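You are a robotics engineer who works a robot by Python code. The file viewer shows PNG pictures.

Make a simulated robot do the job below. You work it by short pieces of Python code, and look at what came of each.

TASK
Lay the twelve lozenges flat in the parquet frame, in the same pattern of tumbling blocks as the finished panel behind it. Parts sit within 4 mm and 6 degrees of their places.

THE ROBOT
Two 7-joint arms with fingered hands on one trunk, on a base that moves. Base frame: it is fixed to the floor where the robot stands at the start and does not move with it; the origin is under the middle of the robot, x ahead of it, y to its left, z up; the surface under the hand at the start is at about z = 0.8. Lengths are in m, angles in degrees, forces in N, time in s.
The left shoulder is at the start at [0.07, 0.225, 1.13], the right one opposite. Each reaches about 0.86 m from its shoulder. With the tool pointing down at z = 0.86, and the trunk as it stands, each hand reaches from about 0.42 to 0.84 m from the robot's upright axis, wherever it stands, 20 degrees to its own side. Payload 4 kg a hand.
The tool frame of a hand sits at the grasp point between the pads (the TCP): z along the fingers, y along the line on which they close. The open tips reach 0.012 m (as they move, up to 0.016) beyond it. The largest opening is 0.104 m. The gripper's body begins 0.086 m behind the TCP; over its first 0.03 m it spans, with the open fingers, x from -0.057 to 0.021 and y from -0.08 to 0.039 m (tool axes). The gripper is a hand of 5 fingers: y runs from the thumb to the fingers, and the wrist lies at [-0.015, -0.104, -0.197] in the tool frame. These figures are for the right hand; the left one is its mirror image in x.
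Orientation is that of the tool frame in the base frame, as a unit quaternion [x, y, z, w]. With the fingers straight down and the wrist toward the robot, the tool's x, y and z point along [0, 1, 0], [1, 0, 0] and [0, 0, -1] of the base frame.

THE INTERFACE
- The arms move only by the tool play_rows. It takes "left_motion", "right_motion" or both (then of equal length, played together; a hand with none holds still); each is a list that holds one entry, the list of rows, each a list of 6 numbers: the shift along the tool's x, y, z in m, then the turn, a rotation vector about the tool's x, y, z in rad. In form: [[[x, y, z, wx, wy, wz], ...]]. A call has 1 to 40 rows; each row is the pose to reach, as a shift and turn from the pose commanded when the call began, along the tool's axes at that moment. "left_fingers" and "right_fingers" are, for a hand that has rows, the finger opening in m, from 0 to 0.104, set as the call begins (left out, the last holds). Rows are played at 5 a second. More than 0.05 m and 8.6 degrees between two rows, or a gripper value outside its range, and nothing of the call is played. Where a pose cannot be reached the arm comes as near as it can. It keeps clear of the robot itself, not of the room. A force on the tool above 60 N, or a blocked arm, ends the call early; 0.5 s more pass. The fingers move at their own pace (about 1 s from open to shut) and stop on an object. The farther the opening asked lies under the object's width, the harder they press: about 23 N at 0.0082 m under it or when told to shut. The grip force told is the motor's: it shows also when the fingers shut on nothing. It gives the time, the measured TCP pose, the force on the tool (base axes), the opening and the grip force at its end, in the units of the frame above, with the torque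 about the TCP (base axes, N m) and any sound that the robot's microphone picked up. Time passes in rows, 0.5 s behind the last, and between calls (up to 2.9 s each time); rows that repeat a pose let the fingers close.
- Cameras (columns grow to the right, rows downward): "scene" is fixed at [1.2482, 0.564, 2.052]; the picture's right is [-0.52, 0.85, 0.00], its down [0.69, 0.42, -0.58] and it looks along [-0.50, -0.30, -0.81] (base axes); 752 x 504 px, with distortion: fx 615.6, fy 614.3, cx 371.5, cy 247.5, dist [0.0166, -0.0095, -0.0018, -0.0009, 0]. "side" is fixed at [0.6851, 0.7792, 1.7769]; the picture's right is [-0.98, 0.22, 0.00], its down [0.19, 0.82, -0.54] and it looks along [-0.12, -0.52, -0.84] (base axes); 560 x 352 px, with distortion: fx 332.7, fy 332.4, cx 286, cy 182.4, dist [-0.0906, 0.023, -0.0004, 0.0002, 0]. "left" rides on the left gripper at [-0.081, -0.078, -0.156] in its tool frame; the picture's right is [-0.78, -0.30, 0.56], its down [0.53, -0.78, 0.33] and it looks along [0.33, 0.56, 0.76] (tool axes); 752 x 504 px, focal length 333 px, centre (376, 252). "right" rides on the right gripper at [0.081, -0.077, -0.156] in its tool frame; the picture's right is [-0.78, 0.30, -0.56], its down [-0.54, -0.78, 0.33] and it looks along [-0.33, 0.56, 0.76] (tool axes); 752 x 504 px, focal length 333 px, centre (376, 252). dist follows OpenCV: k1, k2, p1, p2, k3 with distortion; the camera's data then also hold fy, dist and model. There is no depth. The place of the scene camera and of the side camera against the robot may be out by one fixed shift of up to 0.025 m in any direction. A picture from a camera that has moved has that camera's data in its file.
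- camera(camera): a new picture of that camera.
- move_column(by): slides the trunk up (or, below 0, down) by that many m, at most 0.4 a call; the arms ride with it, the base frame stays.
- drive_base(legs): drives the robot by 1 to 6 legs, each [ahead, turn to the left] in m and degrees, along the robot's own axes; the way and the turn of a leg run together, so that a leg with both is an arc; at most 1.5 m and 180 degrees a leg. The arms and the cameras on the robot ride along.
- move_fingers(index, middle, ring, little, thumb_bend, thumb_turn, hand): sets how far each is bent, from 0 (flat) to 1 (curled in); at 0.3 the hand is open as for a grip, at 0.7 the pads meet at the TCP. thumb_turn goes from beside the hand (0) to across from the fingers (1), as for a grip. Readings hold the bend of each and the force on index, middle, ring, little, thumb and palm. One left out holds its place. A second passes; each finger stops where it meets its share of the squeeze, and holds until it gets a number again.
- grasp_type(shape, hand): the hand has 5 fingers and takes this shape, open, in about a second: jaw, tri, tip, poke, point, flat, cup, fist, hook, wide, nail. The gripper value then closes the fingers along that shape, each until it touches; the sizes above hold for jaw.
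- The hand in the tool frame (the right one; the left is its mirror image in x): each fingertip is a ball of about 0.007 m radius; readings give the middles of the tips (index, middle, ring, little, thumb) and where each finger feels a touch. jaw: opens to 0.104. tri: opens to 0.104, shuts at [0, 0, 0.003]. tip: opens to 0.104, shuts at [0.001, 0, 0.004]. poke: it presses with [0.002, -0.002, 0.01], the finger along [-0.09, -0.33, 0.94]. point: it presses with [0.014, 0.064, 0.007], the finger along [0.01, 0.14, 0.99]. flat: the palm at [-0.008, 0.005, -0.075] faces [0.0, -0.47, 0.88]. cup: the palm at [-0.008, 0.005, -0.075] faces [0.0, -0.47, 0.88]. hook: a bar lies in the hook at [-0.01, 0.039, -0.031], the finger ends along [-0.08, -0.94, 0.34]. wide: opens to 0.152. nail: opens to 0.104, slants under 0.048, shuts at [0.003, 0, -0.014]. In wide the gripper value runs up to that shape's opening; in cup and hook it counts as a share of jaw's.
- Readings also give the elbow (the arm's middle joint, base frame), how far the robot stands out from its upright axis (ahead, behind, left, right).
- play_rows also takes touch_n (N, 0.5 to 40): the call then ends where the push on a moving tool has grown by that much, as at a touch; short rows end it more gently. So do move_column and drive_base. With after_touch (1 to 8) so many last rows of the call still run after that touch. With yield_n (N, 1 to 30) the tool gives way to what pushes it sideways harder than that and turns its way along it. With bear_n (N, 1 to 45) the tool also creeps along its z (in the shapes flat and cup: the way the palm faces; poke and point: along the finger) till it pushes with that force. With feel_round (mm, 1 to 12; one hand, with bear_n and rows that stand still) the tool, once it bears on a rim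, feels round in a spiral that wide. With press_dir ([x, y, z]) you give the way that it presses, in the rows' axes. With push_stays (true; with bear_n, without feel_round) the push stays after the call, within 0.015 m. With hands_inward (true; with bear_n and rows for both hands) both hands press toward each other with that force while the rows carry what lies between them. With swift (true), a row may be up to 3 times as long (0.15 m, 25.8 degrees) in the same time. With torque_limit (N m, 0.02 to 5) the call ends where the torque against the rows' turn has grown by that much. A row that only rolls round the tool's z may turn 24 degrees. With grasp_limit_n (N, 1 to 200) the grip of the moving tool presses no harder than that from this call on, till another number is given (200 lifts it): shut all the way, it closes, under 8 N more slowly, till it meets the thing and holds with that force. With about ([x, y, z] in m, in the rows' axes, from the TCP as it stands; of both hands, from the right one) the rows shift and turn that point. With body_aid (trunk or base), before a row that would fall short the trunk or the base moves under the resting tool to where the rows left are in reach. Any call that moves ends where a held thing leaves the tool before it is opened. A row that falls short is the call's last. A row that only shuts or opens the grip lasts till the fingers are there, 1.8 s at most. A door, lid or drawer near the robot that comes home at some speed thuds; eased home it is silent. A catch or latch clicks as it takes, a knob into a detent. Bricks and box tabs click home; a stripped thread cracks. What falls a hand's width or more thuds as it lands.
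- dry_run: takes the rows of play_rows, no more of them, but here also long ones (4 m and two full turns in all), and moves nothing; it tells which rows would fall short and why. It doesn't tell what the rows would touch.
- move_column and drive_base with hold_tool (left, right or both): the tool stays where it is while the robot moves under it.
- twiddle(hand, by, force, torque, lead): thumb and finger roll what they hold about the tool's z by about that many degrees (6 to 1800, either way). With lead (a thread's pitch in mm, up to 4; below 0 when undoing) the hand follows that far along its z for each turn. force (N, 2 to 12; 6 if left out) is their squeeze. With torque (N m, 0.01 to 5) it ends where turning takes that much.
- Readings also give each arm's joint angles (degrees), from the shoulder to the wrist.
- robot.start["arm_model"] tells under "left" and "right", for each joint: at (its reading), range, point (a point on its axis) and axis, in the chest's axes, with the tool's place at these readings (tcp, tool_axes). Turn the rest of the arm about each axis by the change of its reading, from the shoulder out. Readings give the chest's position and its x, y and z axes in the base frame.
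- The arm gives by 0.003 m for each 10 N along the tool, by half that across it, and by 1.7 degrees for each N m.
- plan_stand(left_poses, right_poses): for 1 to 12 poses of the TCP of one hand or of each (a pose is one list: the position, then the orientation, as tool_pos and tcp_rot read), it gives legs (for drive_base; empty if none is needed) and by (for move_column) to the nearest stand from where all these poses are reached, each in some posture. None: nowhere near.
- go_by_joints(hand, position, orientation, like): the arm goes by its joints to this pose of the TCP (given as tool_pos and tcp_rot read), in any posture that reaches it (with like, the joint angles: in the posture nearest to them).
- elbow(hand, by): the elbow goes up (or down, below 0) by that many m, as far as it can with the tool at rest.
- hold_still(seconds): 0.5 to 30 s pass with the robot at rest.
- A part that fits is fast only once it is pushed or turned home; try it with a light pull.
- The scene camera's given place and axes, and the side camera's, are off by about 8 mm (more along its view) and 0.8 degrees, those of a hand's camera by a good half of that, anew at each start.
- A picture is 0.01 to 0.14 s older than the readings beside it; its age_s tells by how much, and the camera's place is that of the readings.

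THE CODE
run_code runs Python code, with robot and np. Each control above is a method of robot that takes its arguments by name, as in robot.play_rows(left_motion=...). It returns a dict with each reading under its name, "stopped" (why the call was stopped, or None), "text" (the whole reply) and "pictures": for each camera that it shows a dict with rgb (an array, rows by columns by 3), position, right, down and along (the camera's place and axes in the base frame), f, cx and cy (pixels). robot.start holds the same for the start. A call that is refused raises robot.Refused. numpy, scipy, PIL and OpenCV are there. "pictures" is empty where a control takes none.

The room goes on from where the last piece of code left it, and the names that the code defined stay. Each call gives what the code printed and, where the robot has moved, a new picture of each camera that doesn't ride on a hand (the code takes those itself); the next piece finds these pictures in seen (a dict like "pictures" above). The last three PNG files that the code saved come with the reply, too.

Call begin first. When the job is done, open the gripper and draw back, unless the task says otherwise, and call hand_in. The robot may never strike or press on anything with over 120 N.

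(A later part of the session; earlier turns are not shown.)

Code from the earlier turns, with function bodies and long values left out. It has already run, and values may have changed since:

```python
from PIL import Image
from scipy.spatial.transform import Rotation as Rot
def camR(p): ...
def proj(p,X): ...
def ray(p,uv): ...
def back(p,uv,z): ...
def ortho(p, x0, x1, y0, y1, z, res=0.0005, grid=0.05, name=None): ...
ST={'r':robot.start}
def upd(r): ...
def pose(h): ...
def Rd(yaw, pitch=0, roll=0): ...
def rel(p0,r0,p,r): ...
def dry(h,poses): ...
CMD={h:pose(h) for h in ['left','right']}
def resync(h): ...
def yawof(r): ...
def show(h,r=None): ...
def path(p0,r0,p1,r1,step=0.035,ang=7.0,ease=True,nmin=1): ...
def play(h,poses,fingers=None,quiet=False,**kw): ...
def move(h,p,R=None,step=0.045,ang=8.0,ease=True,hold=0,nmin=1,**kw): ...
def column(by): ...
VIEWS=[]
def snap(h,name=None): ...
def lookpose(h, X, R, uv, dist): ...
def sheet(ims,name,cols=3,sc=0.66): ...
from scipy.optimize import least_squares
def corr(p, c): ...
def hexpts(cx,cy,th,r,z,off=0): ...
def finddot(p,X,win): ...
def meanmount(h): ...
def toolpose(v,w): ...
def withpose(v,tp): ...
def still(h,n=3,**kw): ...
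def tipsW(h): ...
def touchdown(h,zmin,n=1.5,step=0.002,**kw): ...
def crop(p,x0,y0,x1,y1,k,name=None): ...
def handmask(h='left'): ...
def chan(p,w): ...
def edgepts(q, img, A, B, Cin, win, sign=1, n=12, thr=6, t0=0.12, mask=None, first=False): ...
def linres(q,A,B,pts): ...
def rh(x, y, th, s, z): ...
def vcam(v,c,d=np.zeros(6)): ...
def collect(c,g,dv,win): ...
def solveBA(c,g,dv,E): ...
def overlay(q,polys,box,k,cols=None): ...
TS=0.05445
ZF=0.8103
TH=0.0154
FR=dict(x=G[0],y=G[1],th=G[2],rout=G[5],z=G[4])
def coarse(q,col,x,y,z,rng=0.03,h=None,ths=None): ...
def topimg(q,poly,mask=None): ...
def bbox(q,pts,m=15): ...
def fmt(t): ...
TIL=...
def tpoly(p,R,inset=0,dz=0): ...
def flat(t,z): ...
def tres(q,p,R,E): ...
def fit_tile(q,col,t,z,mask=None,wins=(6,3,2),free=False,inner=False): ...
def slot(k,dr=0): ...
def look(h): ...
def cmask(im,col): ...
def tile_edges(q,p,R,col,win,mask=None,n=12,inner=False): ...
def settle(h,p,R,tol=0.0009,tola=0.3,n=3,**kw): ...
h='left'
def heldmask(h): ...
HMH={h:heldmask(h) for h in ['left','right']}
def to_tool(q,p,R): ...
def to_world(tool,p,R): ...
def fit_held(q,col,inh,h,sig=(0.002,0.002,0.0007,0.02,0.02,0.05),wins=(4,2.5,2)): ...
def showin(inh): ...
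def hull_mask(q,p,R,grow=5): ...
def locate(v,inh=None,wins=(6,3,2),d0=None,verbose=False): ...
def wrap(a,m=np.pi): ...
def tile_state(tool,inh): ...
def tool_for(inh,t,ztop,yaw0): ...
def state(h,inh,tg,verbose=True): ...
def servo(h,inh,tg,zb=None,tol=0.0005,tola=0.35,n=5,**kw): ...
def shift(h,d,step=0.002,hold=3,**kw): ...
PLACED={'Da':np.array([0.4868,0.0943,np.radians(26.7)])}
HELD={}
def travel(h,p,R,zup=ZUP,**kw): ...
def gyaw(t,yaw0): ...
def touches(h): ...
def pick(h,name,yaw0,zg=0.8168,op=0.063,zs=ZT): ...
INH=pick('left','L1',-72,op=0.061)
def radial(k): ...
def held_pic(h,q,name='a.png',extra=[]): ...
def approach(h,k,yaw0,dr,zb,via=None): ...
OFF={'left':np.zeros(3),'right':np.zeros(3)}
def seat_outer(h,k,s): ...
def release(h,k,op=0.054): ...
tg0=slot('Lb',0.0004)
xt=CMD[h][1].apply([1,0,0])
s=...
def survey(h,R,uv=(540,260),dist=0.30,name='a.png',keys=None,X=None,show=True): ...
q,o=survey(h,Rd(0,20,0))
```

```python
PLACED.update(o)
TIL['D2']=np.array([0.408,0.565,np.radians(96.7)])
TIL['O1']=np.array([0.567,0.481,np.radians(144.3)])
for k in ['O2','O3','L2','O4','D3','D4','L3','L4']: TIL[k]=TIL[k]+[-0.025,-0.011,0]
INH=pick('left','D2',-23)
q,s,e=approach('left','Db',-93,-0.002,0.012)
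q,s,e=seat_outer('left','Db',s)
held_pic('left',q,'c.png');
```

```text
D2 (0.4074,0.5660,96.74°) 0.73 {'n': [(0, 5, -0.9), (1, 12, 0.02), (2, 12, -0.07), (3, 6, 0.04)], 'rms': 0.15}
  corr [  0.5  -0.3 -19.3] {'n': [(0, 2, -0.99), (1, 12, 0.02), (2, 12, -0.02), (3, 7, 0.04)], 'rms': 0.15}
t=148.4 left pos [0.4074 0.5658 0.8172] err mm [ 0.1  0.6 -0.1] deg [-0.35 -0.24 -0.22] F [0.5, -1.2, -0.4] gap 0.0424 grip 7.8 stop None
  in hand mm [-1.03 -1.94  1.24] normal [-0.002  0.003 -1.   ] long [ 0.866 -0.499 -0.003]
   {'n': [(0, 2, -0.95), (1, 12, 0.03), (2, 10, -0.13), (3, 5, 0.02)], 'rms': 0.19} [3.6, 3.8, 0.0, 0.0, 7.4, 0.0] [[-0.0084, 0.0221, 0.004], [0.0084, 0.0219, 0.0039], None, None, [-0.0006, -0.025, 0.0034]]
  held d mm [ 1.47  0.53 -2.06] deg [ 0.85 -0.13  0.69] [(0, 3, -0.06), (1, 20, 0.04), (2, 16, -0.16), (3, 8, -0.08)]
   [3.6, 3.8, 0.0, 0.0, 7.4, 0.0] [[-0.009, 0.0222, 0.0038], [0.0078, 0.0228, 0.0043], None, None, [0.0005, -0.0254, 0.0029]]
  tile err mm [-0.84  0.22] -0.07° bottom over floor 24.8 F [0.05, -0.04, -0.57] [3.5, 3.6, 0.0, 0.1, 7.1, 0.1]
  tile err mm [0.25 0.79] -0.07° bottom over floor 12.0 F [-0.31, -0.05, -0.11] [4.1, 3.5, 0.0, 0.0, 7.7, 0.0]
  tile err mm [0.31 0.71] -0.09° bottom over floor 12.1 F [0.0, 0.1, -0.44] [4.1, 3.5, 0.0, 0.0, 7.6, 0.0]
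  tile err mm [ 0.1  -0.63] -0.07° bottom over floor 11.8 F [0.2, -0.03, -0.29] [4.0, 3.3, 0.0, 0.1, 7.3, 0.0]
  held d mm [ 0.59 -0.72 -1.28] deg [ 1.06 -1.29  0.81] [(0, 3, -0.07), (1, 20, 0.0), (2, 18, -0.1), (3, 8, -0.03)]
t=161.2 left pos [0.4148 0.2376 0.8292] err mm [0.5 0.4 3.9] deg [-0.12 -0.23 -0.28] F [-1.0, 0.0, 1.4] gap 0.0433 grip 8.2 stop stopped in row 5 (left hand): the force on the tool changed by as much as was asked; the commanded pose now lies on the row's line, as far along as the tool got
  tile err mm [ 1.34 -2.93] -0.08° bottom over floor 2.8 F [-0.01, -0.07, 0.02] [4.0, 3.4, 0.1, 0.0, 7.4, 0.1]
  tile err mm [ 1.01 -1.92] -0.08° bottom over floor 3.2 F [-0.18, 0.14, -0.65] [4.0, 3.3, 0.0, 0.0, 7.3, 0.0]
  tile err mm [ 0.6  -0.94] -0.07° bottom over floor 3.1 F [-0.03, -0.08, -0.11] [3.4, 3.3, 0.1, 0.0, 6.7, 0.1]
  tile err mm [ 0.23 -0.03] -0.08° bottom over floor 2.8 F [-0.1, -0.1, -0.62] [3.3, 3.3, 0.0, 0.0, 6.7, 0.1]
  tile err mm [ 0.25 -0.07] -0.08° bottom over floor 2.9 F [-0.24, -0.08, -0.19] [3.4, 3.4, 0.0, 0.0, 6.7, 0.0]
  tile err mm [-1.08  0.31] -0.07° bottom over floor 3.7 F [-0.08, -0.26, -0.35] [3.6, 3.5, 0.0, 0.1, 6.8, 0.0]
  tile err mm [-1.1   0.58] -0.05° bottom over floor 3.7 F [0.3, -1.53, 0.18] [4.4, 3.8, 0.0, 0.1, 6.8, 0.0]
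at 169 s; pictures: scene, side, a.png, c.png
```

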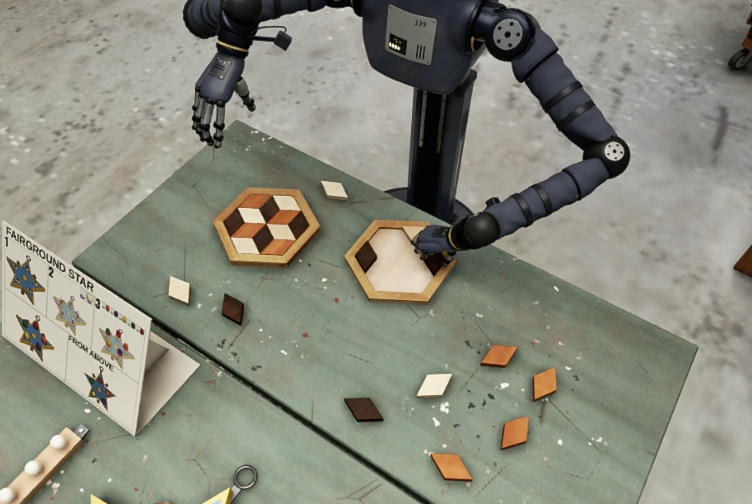

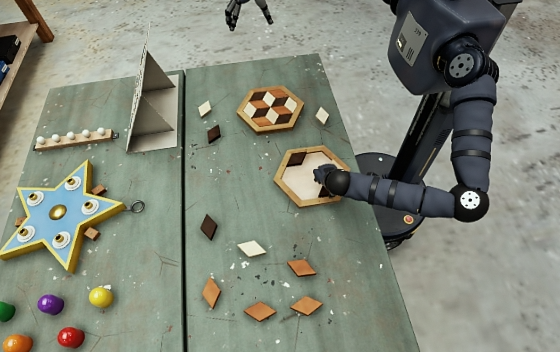

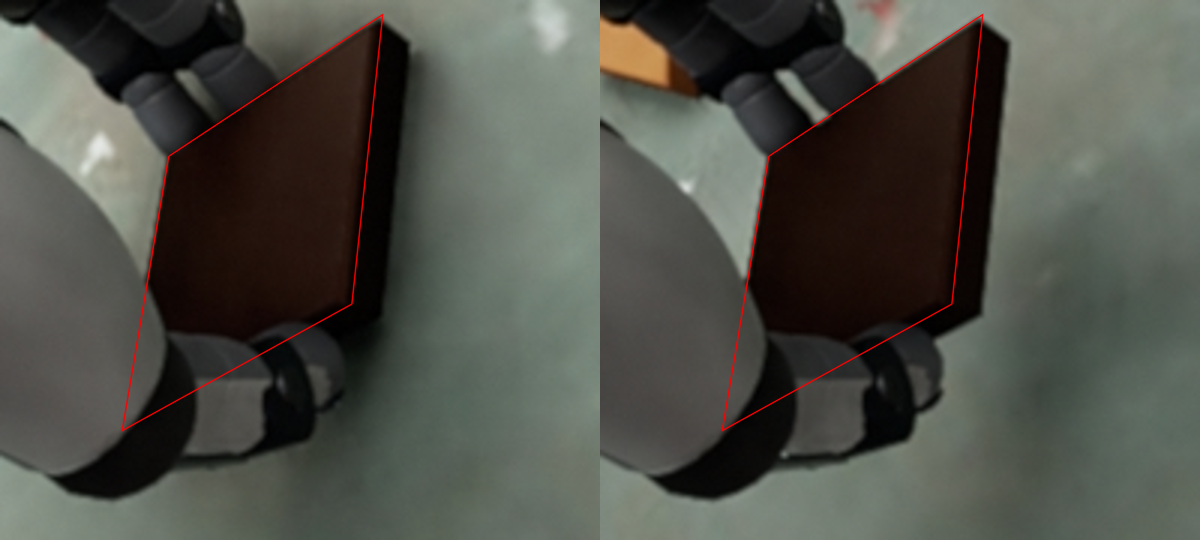

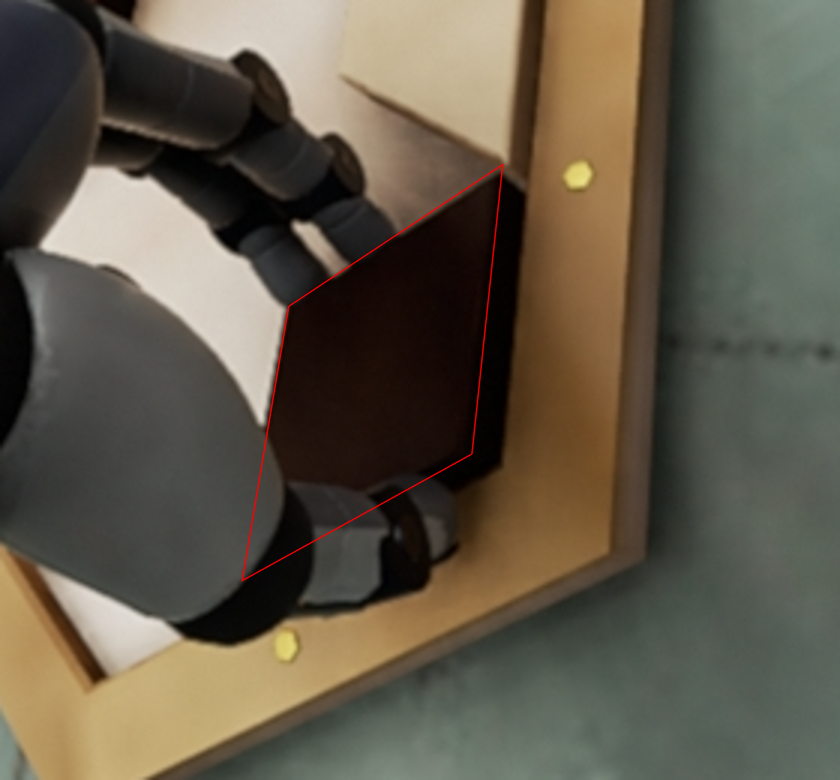

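```python
release(h,'Db')
SQ=[q for q in []]
qa,o=survey(h,Rd(-80,5,0),name=None)
qb,o=survey(h,Rd(-30,10,0),name=None,uv=(520,250))
qc,o=survey(h,Rd(25,0,0),uv=(540,270),dist=0.33)
def multi(qs,k,t0):
    x=np.r_[t0,ZF+TH,0.0]
    for it in range(2):
        Es=[tile_edges(q,*flat(x,x[3]),k[0],2.5,HMH['left']) for q in qs]
        def f(x): return np.concatenate([r for q,E in zip(qs,Es) for r in tres(q,*flat(x,x[3]),[(a,b+x[4],c_,d) for a,b,c_,d in E])])
        s=least_squares(f,x,loss='cauchy',f_scale=0.3,x_scale=0.001); x=s.x
    tg=slot(k); print(k,((x[:2]-tg[:2])*1000).round(2),np.degrees(x[2]-tg[2]).round(2),'z',x[3].round(5),'inset',(x[4]*1000).round(2),np.median(np.abs(s.fun)).round(2)); return x
for k in PLACED: PLACED[k]=multi([qa,qb,qc],k,slot(k))[:3]
```

```text
Db lies off by mm [-0.73  1.51] 0.15 {'n': [(0, 4, -1.06), (1, 12, 0.03), (2, 12, -0.07), (3, 6, 0.09)], 'rms': 0.14}
  loc [-0.34  0.17 -0.3 ] [0.11 0.03 0.13] [(0, 24, -0.04), (1, 24, 0.04), (2, 20, 0.02), (3, 24, -0.06), (4, 24, 0.08), (5, 24, 0.01)]
Da off mm [-0.01  0.71] 0.14 {'n': [(0, 12, -0.18), (1, 12, -0.18), (2, 12, -0.16), (3, 12, -0.2)], 'rms': 0.18}
Lb off mm [0.05 0.02] 0.27 {'n': [(0, 12, -0.15), (1, 12, -0.25), (2, 12, -1.23), (3, 12, -0.22)], 'rms': 0.24}
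Db off mm [0.21 1.03] 0.16 {'n': [(0, 12, 0.14), (1, 12, -0.0), (2, 12, 0.16), (3, 12, 0.08)], 'rms': 0.12}
  loc [-0.07  0.01  0.13] [0.02 0.01 0.02] [(0, 23, -0.03), (1, 24, -0.02), (2, 24, 0.03), (3, 24, 0.01), (4, 24, -0.0), (5, 24, 0.02)]
Da off mm [-0.26  0.44] 0.09 {'n': [(0, 12, -0.27), (1, 12, -0.24), (2, 12, -0.14), (3, 12, -0.18)], 'rms': 0.17}
Lb off mm [-0.07 -0.03] 0.4 {'n': [(0, 12, -0.18), (1, 12, -0.19), (2, 12, -1.23), (3, 12, -1.28)], 'rms': 0.65}
Db off mm [-0.57  0.23] -0.6 {'n': [(0, 12, -0.4), (1, 12, -0.02), (2, 12, -0.45), (3, 12, -0.03)], 'rms': 0.22}
Traceback (most recent call last):
  File "code31", line 6, in <module>
    qc,o=survey(h,Rd(25,0,0),uv=(540,270),dist=0.33)
         ~~~~~~^^^^^^^^^^^^^^^^^^^^^^^^^^^^^^^^^^^^^
  File "code29", line 9, in survey
    travel(h,p-OFF[h],R,quiet=True); q=locate(snap(h),verbose=True); out={}
    ~~~~~~^^^^^^^^^^^^^^^^^^^^^^^^^
  File "code26", line 15, in travel
    if 'every row' not in d: raise RuntimeError(d)
                             ^^^^^^^^^^^^^^^^^^^^^
RuntimeError: left hand would fall short: row 11, 12, 13, 14, 15 (row 11: joint 4 at its end (1 is at the shoulder); short by 0.008 m and 4.0 degrees; the last pose is in reach with the trunk moved by 0.05 m; with body_aid the robot looks for a place from which the rows are in reach)
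at 177 s; pictures: scene, side, b.png
```

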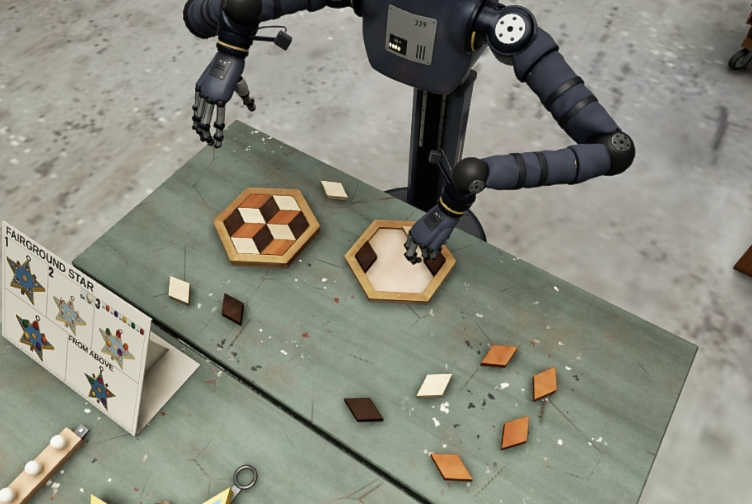

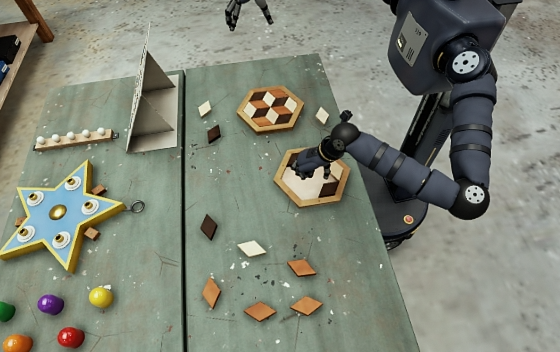

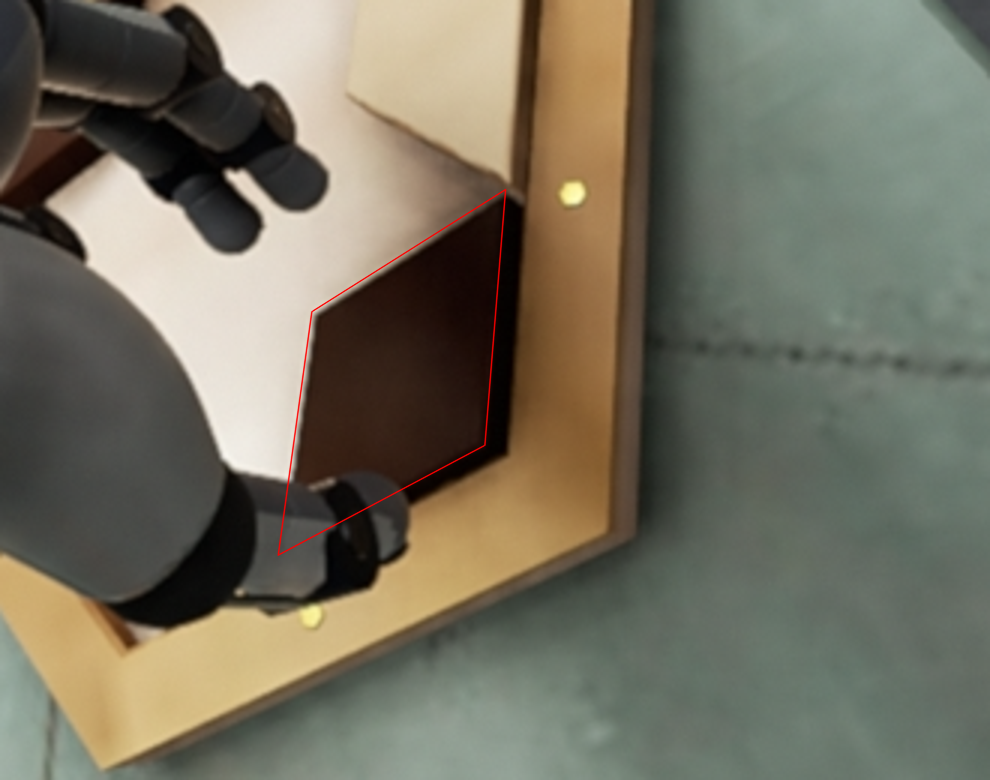

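```python
def multi(qs,k,t0):
    x=np.r_[t0,ZF+TH,0.0]
    for it in range(2):
        Es=[tile_edges(q,*flat(x,x[3]),k[0],2.5,HMH['left']) for q in qs]
        def f(x): return np.concatenate([r for q,E in zip(qs,Es) for r in tres(q,*flat(x,x[3]),[(a,b+x[4],c_,d) for a,b,c_,d in E])])
        s=least_squares(f,x,loss='cauchy',f_scale=0.3,x_scale=0.001); x=s.x
    tg=slot(k); print(k,((x[:2]-tg[:2])*1000).round(2),np.degrees(x[2]-tg[2]).round(2),'z',x[3].round(5),'inset',(x[4]*1000).round(2),np.median(np.abs(s.fun)).round(2)); return x
qr=locate(VIEWS[-3])
for k in PLACED: PLACED[k]=multi([qa,qb,qr] if k!='Da' else [qa,qb,locate(VIEWS[[i for i,v in enumerate(VIEWS) if v['rgb'] is q['rgb']][0]])][:2],k,slot(k))[:3]
# per edge residuals at nominal
for k in PLACED:
  for qq in [qa,qb,qr]:
    p,R=flat(PLACED[k],ZF+TH); E=tile_edges(qq,p,R,k[0],3,HMH['left']); poly=tpoly(p,R); out=[]
    for kk,ins,dz,pts in E:
        A,B=poly[kk],poly[(kk+1)%4]; no=np.cross(B-A,[0,0,1]); no/=np.linalg.norm(no)
        tn=(qq['position']-(A+B)/2)@no/(qq['position'][2]-A[2])
        out.append((kk,round(tn,2),round(float(np.median((back(qq,pts,ZF+TH)-p)@no))*1000,2)))
    print(k,[tuple(float(z) for z in o_) for o_ in out])
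```

```text
Da [ 0.28 -0.25] 0.14 z 0.82403 inset 0.04 0.07
Lb [-0.57 -0.09] 0.19 z 0.82455 inset 0.35 0.18
Db [-0.01  0.94] 0.1 z 0.82422 inset -0.19 0.13
Da [(0.0, 0.48, 22.96), (1.0, 0.37, 22.83), (2.0, -0.65, 22.45), (3.0, -0.53, 22.59)]
Da [(0.0, 0.29, 22.7), (1.0, 0.44, 22.81), (2.0, -0.46, 22.81), (3.0, -0.6, 22.57)]
Da []
Lb [(0.0, -0.15, 23.05), (1.0, -0.46, 22.74), (2.0, -0.02, 23.21), (3.0, 0.29, 24.0)]
Lb [(0.0, -0.07, 23.13), (1.0, -0.19, 22.95), (2.0, -0.09, 23.08), (3.0, 0.03, 23.15)]
Lb [(0.0, 0.48, 23.77), (1.0, -0.35, 22.92), (2.0, -0.73, 23.21), (3.0, 0.1, 23.35)]
Db [(0.0, -0.04, 23.78), (1.0, -0.15, 23.44), (2.0, -0.13, 23.6), (3.0, -0.02, 23.74)]
Db [(0.0, -0.22, 22.35), (1.0, -0.07, 23.8), (2.0, 0.05, 22.6), (3.0, -0.09, 23.6)]
Db [(0.0, 0.31, 21.98), (1.0, 0.48, 23.12), (2.0, -0.56, 23.02), (3.0, -0.73, 22.73)]
at 177 s; pictures: none, as the robot has not moved
```

```python
TH=0.0141; TS=0.0542
def fuse(h):
    tc=touches(h); inh=HELD[h]['inh']
    if tc and all(tc[i] for i in (0,1,4)):
        y=((tc[0][1]+tc[1][1])/2+tc[4][1])/2; print('  touch y',round(y*1000,2),'cam',round(inh[0][1]*1000,2))
    return inh
INH=pick('left','O1',-96,zg=0.8162); fuse('left')
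q,s,e=approach('left','Oa',-93,-0.002,0.012)
q,s,e=seat_outer('left','Oa',s)
held_pic('left',q,'c.png');
```

```text
Traceback (most recent call last):
  File "code33", line 8, in <module>
    INH=pick('left','O1',-96,zg=0.8162); fuse('left')
  File "code26", line 28, in pick
    travel(h,np.r_[t[:2],0.86+dz],Rd(yw),fingers=op,quiet=True)
    ~~~~~~^^^^^^^^^^^^^^^^^^^^^^^^^^^^^^^^^^^^^^^^^^^^^^^^^^^^^
  File "code26", line 15, in travel
    if 'every row' not in d: raise RuntimeError(d)
                             ^^^^^^^^^^^^^^^^^^^^^
RuntimeError: left hand would fall short: row 16, 17, 18, 19, 20, 21 (row 16: the arm is stretched; short by 0.005 m and 1.0 degrees; the last pose is in reach with the trunk moved by -0.1 m; with body_aid the robot looks for a place from which the rows are in reach)
at 177 s; pictures: scene, side
```

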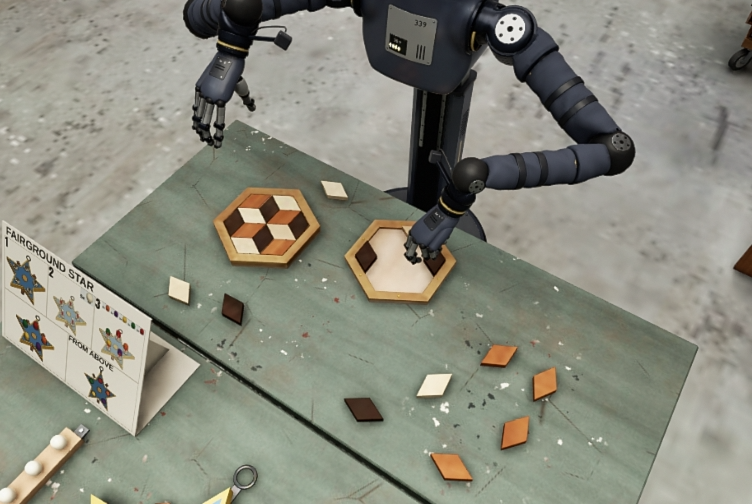

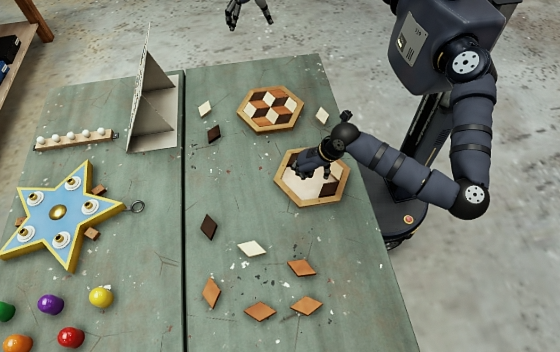

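```python
INH=pick('left','O1',24,zg=0.8162); fuse('left')
q,s,e=approach('left','Oa',27,-0.002,0.012)
q,s,e=seat_outer('left','Oa',s)
held_pic('left',q,'c.png');
```

```text
O1 (0.5674,0.4804,144.41°) 0.81 {'n': [(0, 5, 0.46), (1, 12, 0.12), (2, 12, 0.07), (3, 7, 0.46)], 'rms': 0.17}
  corr [ -0.6  -0.2 -19.3] {'n': [(0, 2, 0.09), (1, 12, 0.09), (2, 12, 0.03), (3, 7, 0.34)], 'rms': 0.24}
t=185.9 left pos [0.5677 0.4802 0.8157] err mm [-0.5 -0.1 -1. ] deg [-0.29 -0.04 -0.1 ] F [0.2, 0.6, 0.2] gap 0.0417 grip 7.3 stop None
  in hand mm [ 0.47 -0.46  1.28] normal [-0.002 -0.001 -1.   ] long [ 0.87  -0.494 -0.001]
   {'n': [(1, 12, 0.06), (2, 10, -0.13), (3, 5, 0.86)], 'rms': 0.28} [4.2, 3.7, 0.0, 0.0, 7.8, 0.0] [[-0.0095, 0.022, 0.0042], [0.0088, 0.0205, 0.0046], None, None, [-0.0001, -0.0247, 0.0037]]
  held d mm [-0.33  0.24  0.06] deg [0.68 1.88 0.75] [(0, 2, -0.09), (1, 20, 0.02), (2, 17, -0.01), (3, 7, 0.08)]
   [4.1, 3.6, 0.0, 0.1, 7.7, 0.0] [[-0.0088, 0.0221, 0.0037], [0.0091, 0.0213, 0.0037], None, None, [-0.0004, -0.0254, 0.0036]]
  touch y -1.85 cam -0.46
  tile err mm [0.17 0.77] 0.01° bottom over floor 23.1 F [0.59, 0.13, -0.22] [4.4, 3.3, 0.1, 0.0, 7.6, 0.0]
  tile err mm [-0.81 -0.2 ] -0.00° bottom over floor 12.4 F [-0.19, -0.06, -0.71] [4.2, 3.6, 0.1, 0.1, 7.8, 0.0]
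  tile err mm [0.12 0.17] -0.04° bottom over floor 13.0 F [0.49, -0.29, -0.29] [4.2, 3.5, 0.0, 0.0, 7.7, 0.0]
  held d mm [-0.05  0.1  -0.04] deg [-0.    1.5   1.04] [(0, 2, -0.1), (1, 20, 0.02), (2, 10, -0.03), (3, 8, 0.05)]
t=196.3 left pos [0.495  0.2356 0.829 ] err mm [-0.   0.3  4.4] deg [ 0.06  0.1  -0.19] F [0.1, -0.6, 1.1] gap 0.0409 grip 8.3 stop stopped in row 3 (left hand): the force on the tool changed by as much as was asked; the commanded pose now lies on the row's line, as far along as the tool got
  tile err mm [-1.03 -2.15] -0.03° bottom over floor 3.8 F [-0.52, -0.08, 0.57] [4.6, 3.7, 0.0, 0.1, 7.5, 0.1]
  tile err mm [-1.05 -2.17] -0.06° bottom over floor 3.9 F [-0.51, -0.43, 0.59] [4.4, 3.9, 0.1, 0.0, 7.6, 0.0]
  tile err mm [-0.69 -1.03] -0.06° bottom over floor 4.1 F [-0.09, 0.08, 0.25] [4.3, 3.7, 0.0, 0.1, 7.4, 0.1]
  tile err mm [ 0.71 -0.55] -0.03° bottom over floor 4.4 F [-0.23, 0.16, -0.14] [3.8, 3.7, 0.0, 0.0, 7.5, 0.1]
  tile err mm [0.19 0.1 ] -0.04° bottom over floor 4.2 F [-0.14, -0.63, -0.27] [3.8, 3.6, 0.0, 0.0, 7.5, 0.0]
  tile err mm [0.35 0.86] -0.06° bottom over floor 4.6 F [-0.51, -2.34, -0.02] [3.4, 3.0, 0.0, 0.1, 8.0, 0.0]
at 203 s; pictures: scene, side, a.png, c.png
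```

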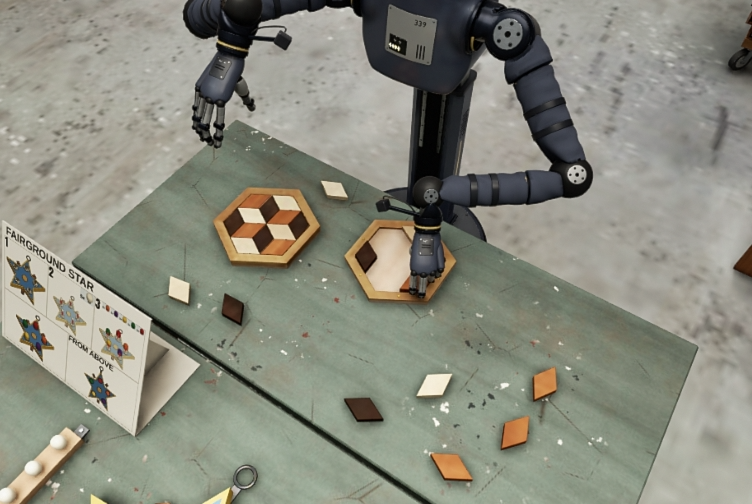

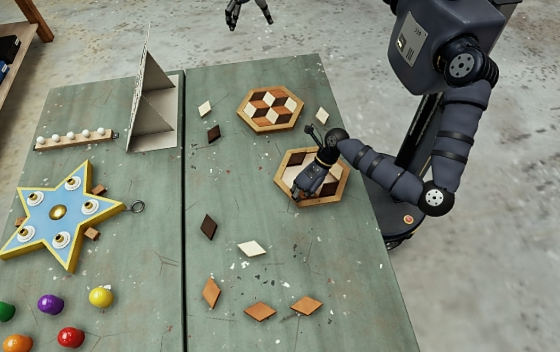

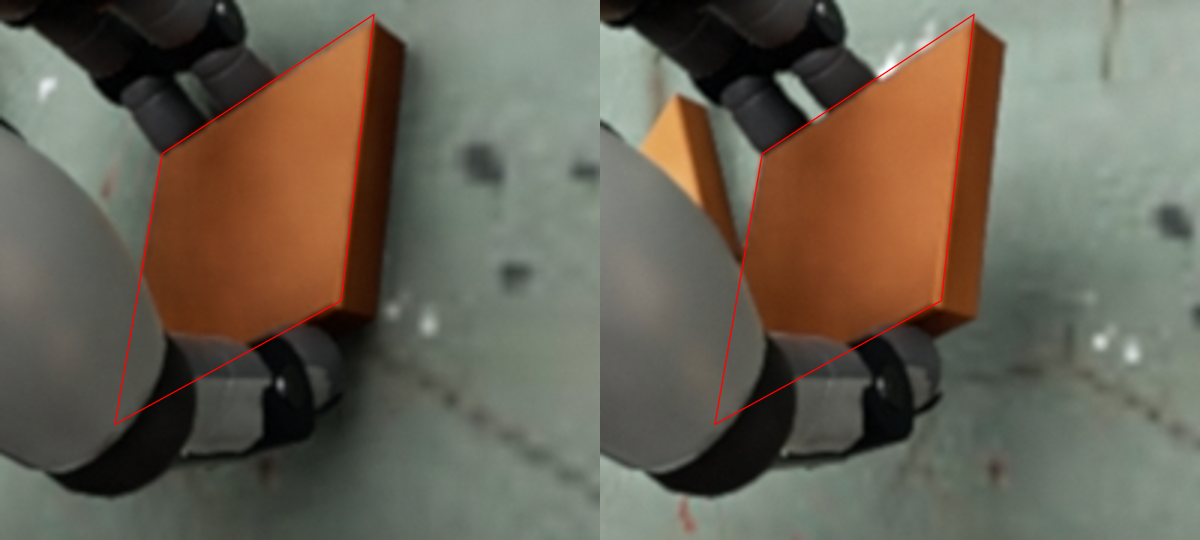

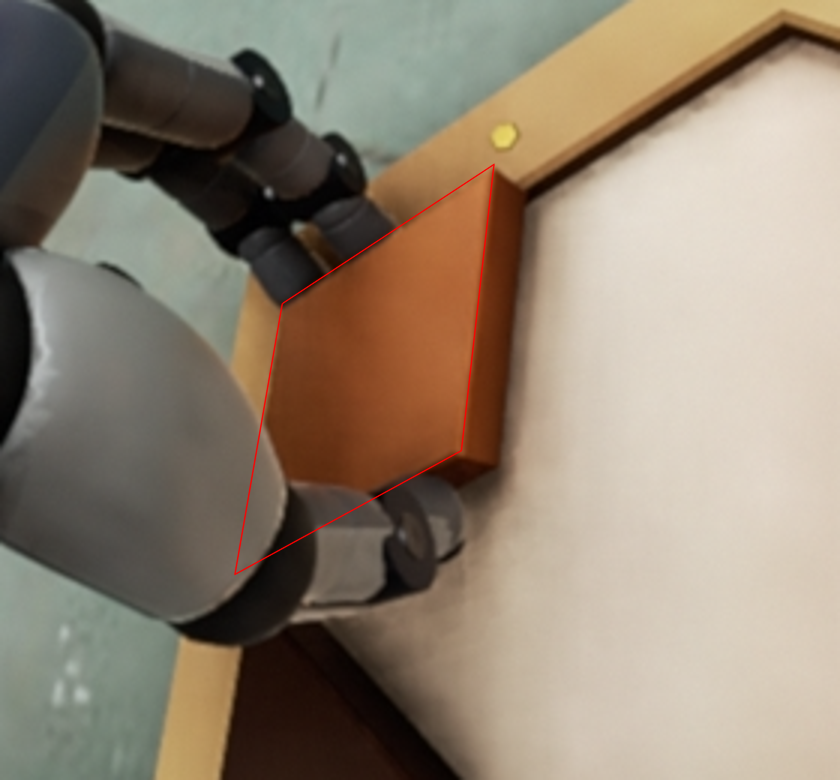

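```python
release(h,'Oa')
INH=pick('left','O2',54,zg=0.8162); fuse('left')
q,s,e=approach('left','Ob',27,-0.002,0.012)
q,s,e=seat_outer('left','Ob',s)
held_pic('left',q,'c.png');
```

```text
Oa lies off by mm [0.89 0.59] -0.21 {'n': [(0, 9, -0.27), (1, 7, 0.64), (2, 4, -0.16), (3, 12, 0.13)], 'rms': 0.27}
O2 (0.5783,0.5895,173.49°) 0.8 {'n': [(0, 6, 0.1), (1, 12, 0.15), (2, 12, 0.1), (3, 7, 0.34)], 'rms': 0.18}
  corr [  1.4   1.1 -20.3] {'n': [(0, 2, 0.82), (1, 12, 0.12), (2, 12, 0.06), (3, 8, 0.7)], 'rms': 0.25}
t=215.9 left pos [0.5792 0.5905 0.8156] err mm [-2.  -0.7 -1.6] deg [-0.11  0.05  0.48] F [-0.3, 0.0, -0.4] gap 0.0426 grip 8.5 stop None
  in hand mm [-0.01 -1.08  1.31] normal [-0.    -0.002 -1.   ] long [ 0.866 -0.499  0.001]
   {'n': [(1, 12, 0.05), (2, 10, -0.05), (3, 5, 0.85)], 'rms': 0.18} [3.7, 4.0, 0.0, 0.0, 7.7, 0.0] [[-0.0093, 0.0222, 0.0036], [0.0081, 0.0216, 0.0032], None, None, [-0.0003, -0.0247, 0.0026]]
  held d mm [-0.02  0.21  0.12] deg [-1.01  1.23  0.75] [(0, 2, -0.08), (1, 20, 0.02), (2, 17, -0.05), (3, 8, 0.06)]
   [3.9, 3.7, 0.0, 0.0, 7.7, 0.0] [[-0.0089, 0.022, 0.0039], [0.0096, 0.0223, 0.0042], None, None, [0.0002, -0.0244, 0.003]]
  touch y -1.13 cam -1.08
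  tile err mm [ 1.57 -0.77] 0.50° bottom over floor 24.8 F [0.14, -0.69, -0.41] [3.7, 4.0, 0.0, 0.0, 7.8, 0.1]
  tile err mm [-0.52 -0.02] -0.01° bottom over floor 11.9 F [0.2, 0.07, -0.47] [3.5, 4.2, 0.0, 0.0, 7.8, 0.0]
  held d mm [-0.21  0.35 -0.08] deg [0.4  1.5  0.03] [(0, 2, -0.12), (1, 20, 0.03), (2, 16, -0.07), (3, 7, -0.02)]
t=227.7 left pos [0.406  0.1021 0.8302] err mm [1.6 0.  6.2] deg [-0.17  0.38  0.4 ] F [0.1, 1.1, 1.0] gap 0.0412 grip 7.8 stop stopped in row 2 (left hand): the force on the tool changed by as much as was asked; the commanded pose now lies on the row's line, as far along as the tool got
  tile err mm [0.19 2.29] -0.01° bottom over floor 4.4 F [-0.05, -0.41, -0.47] [4.1, 4.0, 0.0, 0.0, 8.1, 0.1]
  tile err mm [-0.23  1.85] -0.08° bottom over floor 4.1 F [0.53, 0.57, -0.26] [3.7, 5.0, 0.0, 0.0, 7.6, 0.1]
  tile err mm [0.29 1.15] -0.09° bottom over floor 4.5 F [1.11, 0.71, -0.13] [3.6, 4.8, 0.1, 0.0, 7.6, 0.1]
at 231 s; pictures: scene, side, b.png, a.png, c.png
```

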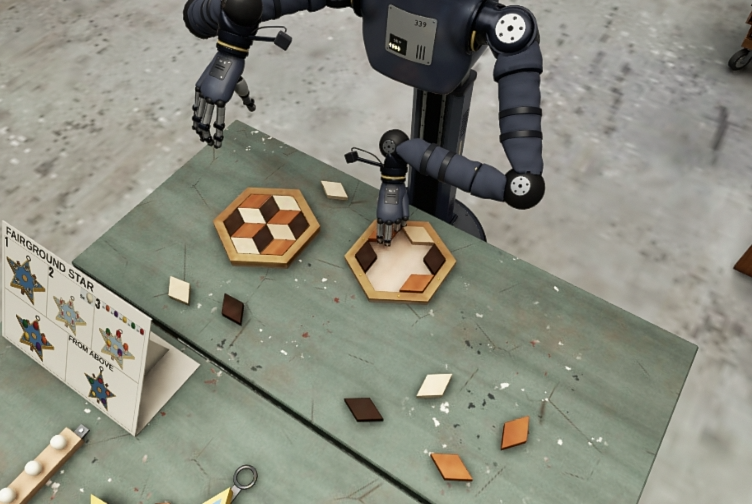

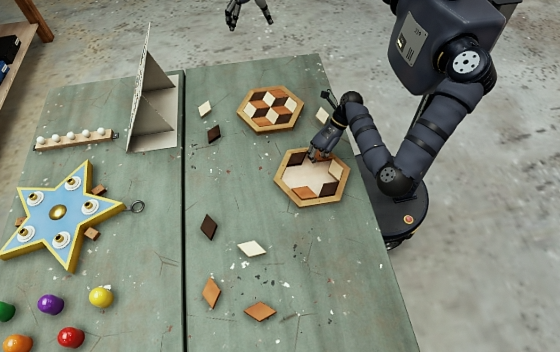

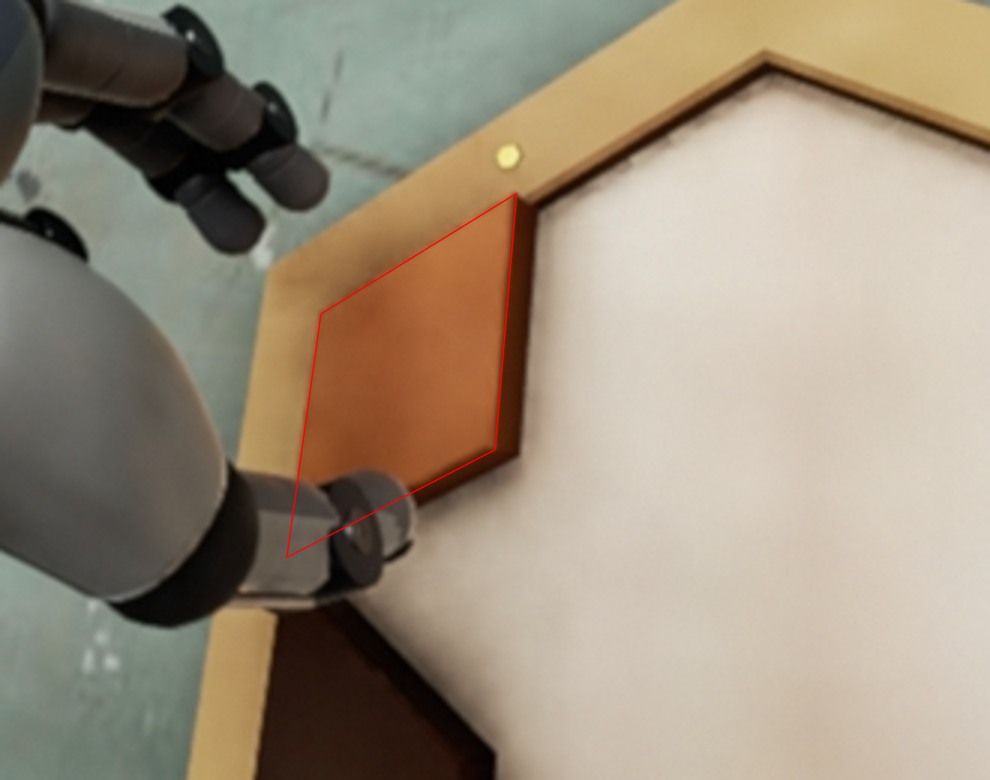

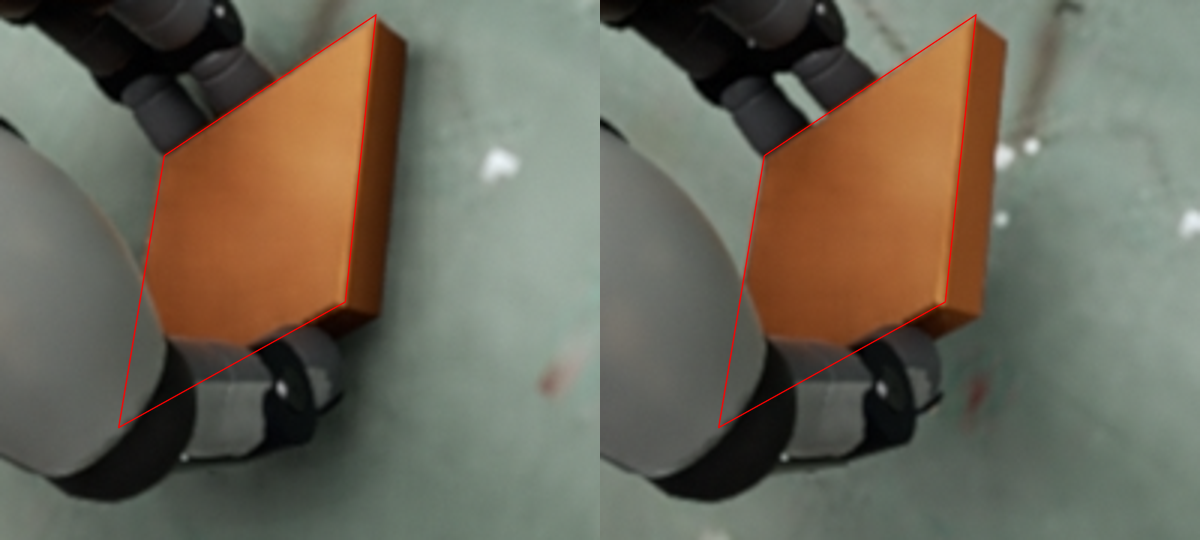

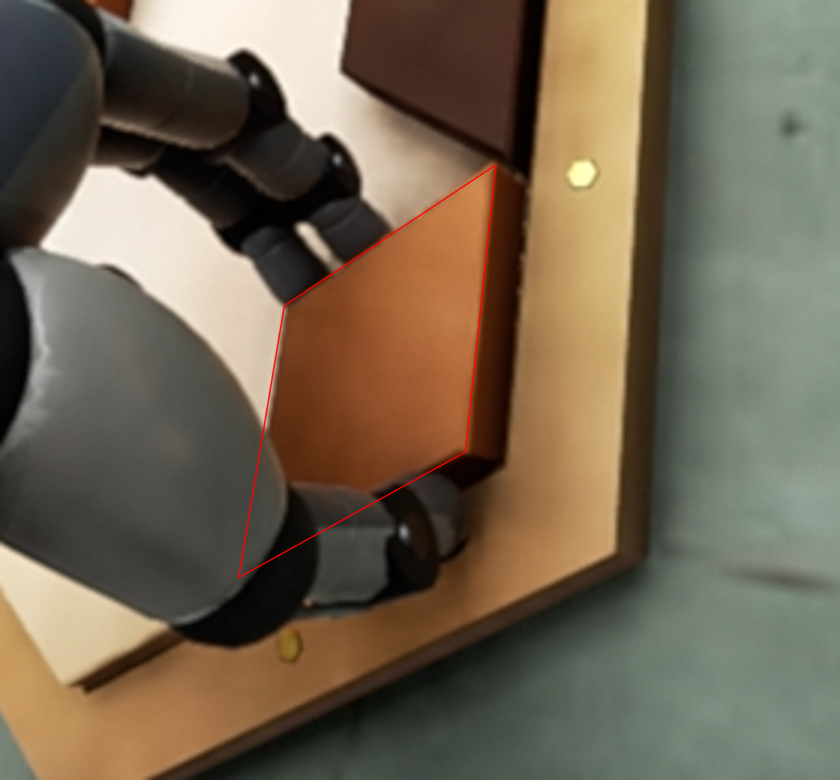

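```python
def second_wall(h,k,n=5):
    inh=HELD[h]['inh']; tg0=slot(k,0.0004); d=radial(k); a=np.arctan2(d[1],d[0])
    N=[np.array([np.cos(a+s_),np.sin(a+s_)]) for s_ in (np.pi/6,-np.pi/6)]
    for i in range(n):
        F=np.array(ST['r'][h+'_mean force'])[:2]; lam=np.linalg.solve(-np.array(N).T,F); print('  wall forces',lam.round(2))
        if lam.min()>0.35: break
        j=int(lam.argmin()); mv=np.linalg.solve(np.array(N),np.eye(2)[j]*0.0005)
        shift(h,np.r_[mv,0],hold=4,quiet=True); q,s,e=state(h,inh,tg0)
        if e[:2]@N[j]>0.001: break
second_wall(h,'Ob')
release(h,'Ob')
q,o=survey(h,Rd(0,20,0))
```

```text
wall forces [0.16 1.23]
  tile err mm [0.24 1.06] -0.03° bottom over floor 4.4 F [0.79, 0.23, -0.54] [3.6, 4.7, 0.0, 0.0, 7.7, 0.0]
  wall forces [-0.17  0.9 ]
  tile err mm [0.64 0.02] 0.04° bottom over floor 4.0 F [0.48, 1.74, 0.3] [4.0, 5.2, 0.1, 0.0, 7.5, 0.0]
  wall forces [1.55 0.44]
Ob lies off by mm [0.13 0.02] 0.09 {'n': [(0, 12, 0.03), (1, 7, 0.23), (2, 4, 0.24), (3, 12, 0.13)], 'rms': 0.13}
  loc [-0.39  0.71  0.72] [ 0.   -0.    0.08] [(0, 23, 0.03), (1, 23, 0.01), (2, 24, -0.06), (3, 21, 0.03), (4, 21, -0.0), (5, 24, -0.02)]
Da off mm [ 0.16 -0.22] 0.03 {'n': [(0, 12, 0.03), (1, 12, 0.04), (2, 12, 0.02), (3, 12, 0.02)], 'rms': 0.05}
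Lb off mm [-0.4   0.09] 0.02 {'n': [(0, 12, -0.17), (1, 12, -0.02), (2, 12, -0.12), (3, 12, -0.0)], 'rms': 0.08}
Db off mm [0.08 0.17] -0.05 {'n': [(0, 12, -0.07), (1, 12, -0.16), (2, 12, -0.07), (3, 12, -0.17)], 'rms': 0.09}
Oa off mm [0.76 0.63] 0.44 {'n': [(0, 12, 0.37), (1, 12, 0.83), (2, 12, 0.11), (3, 12, 0.12)], 'rms': 0.24}
Ob off mm [-0.18  0.36] -0.23 {'n': [(0, 12, -0.61), (1, 12, -1.17), (2, 12, -0.17), (3, 12, -0.15)], 'rms': 0.36}
at 239 s; pictures: scene, side, b.png, a.png
```

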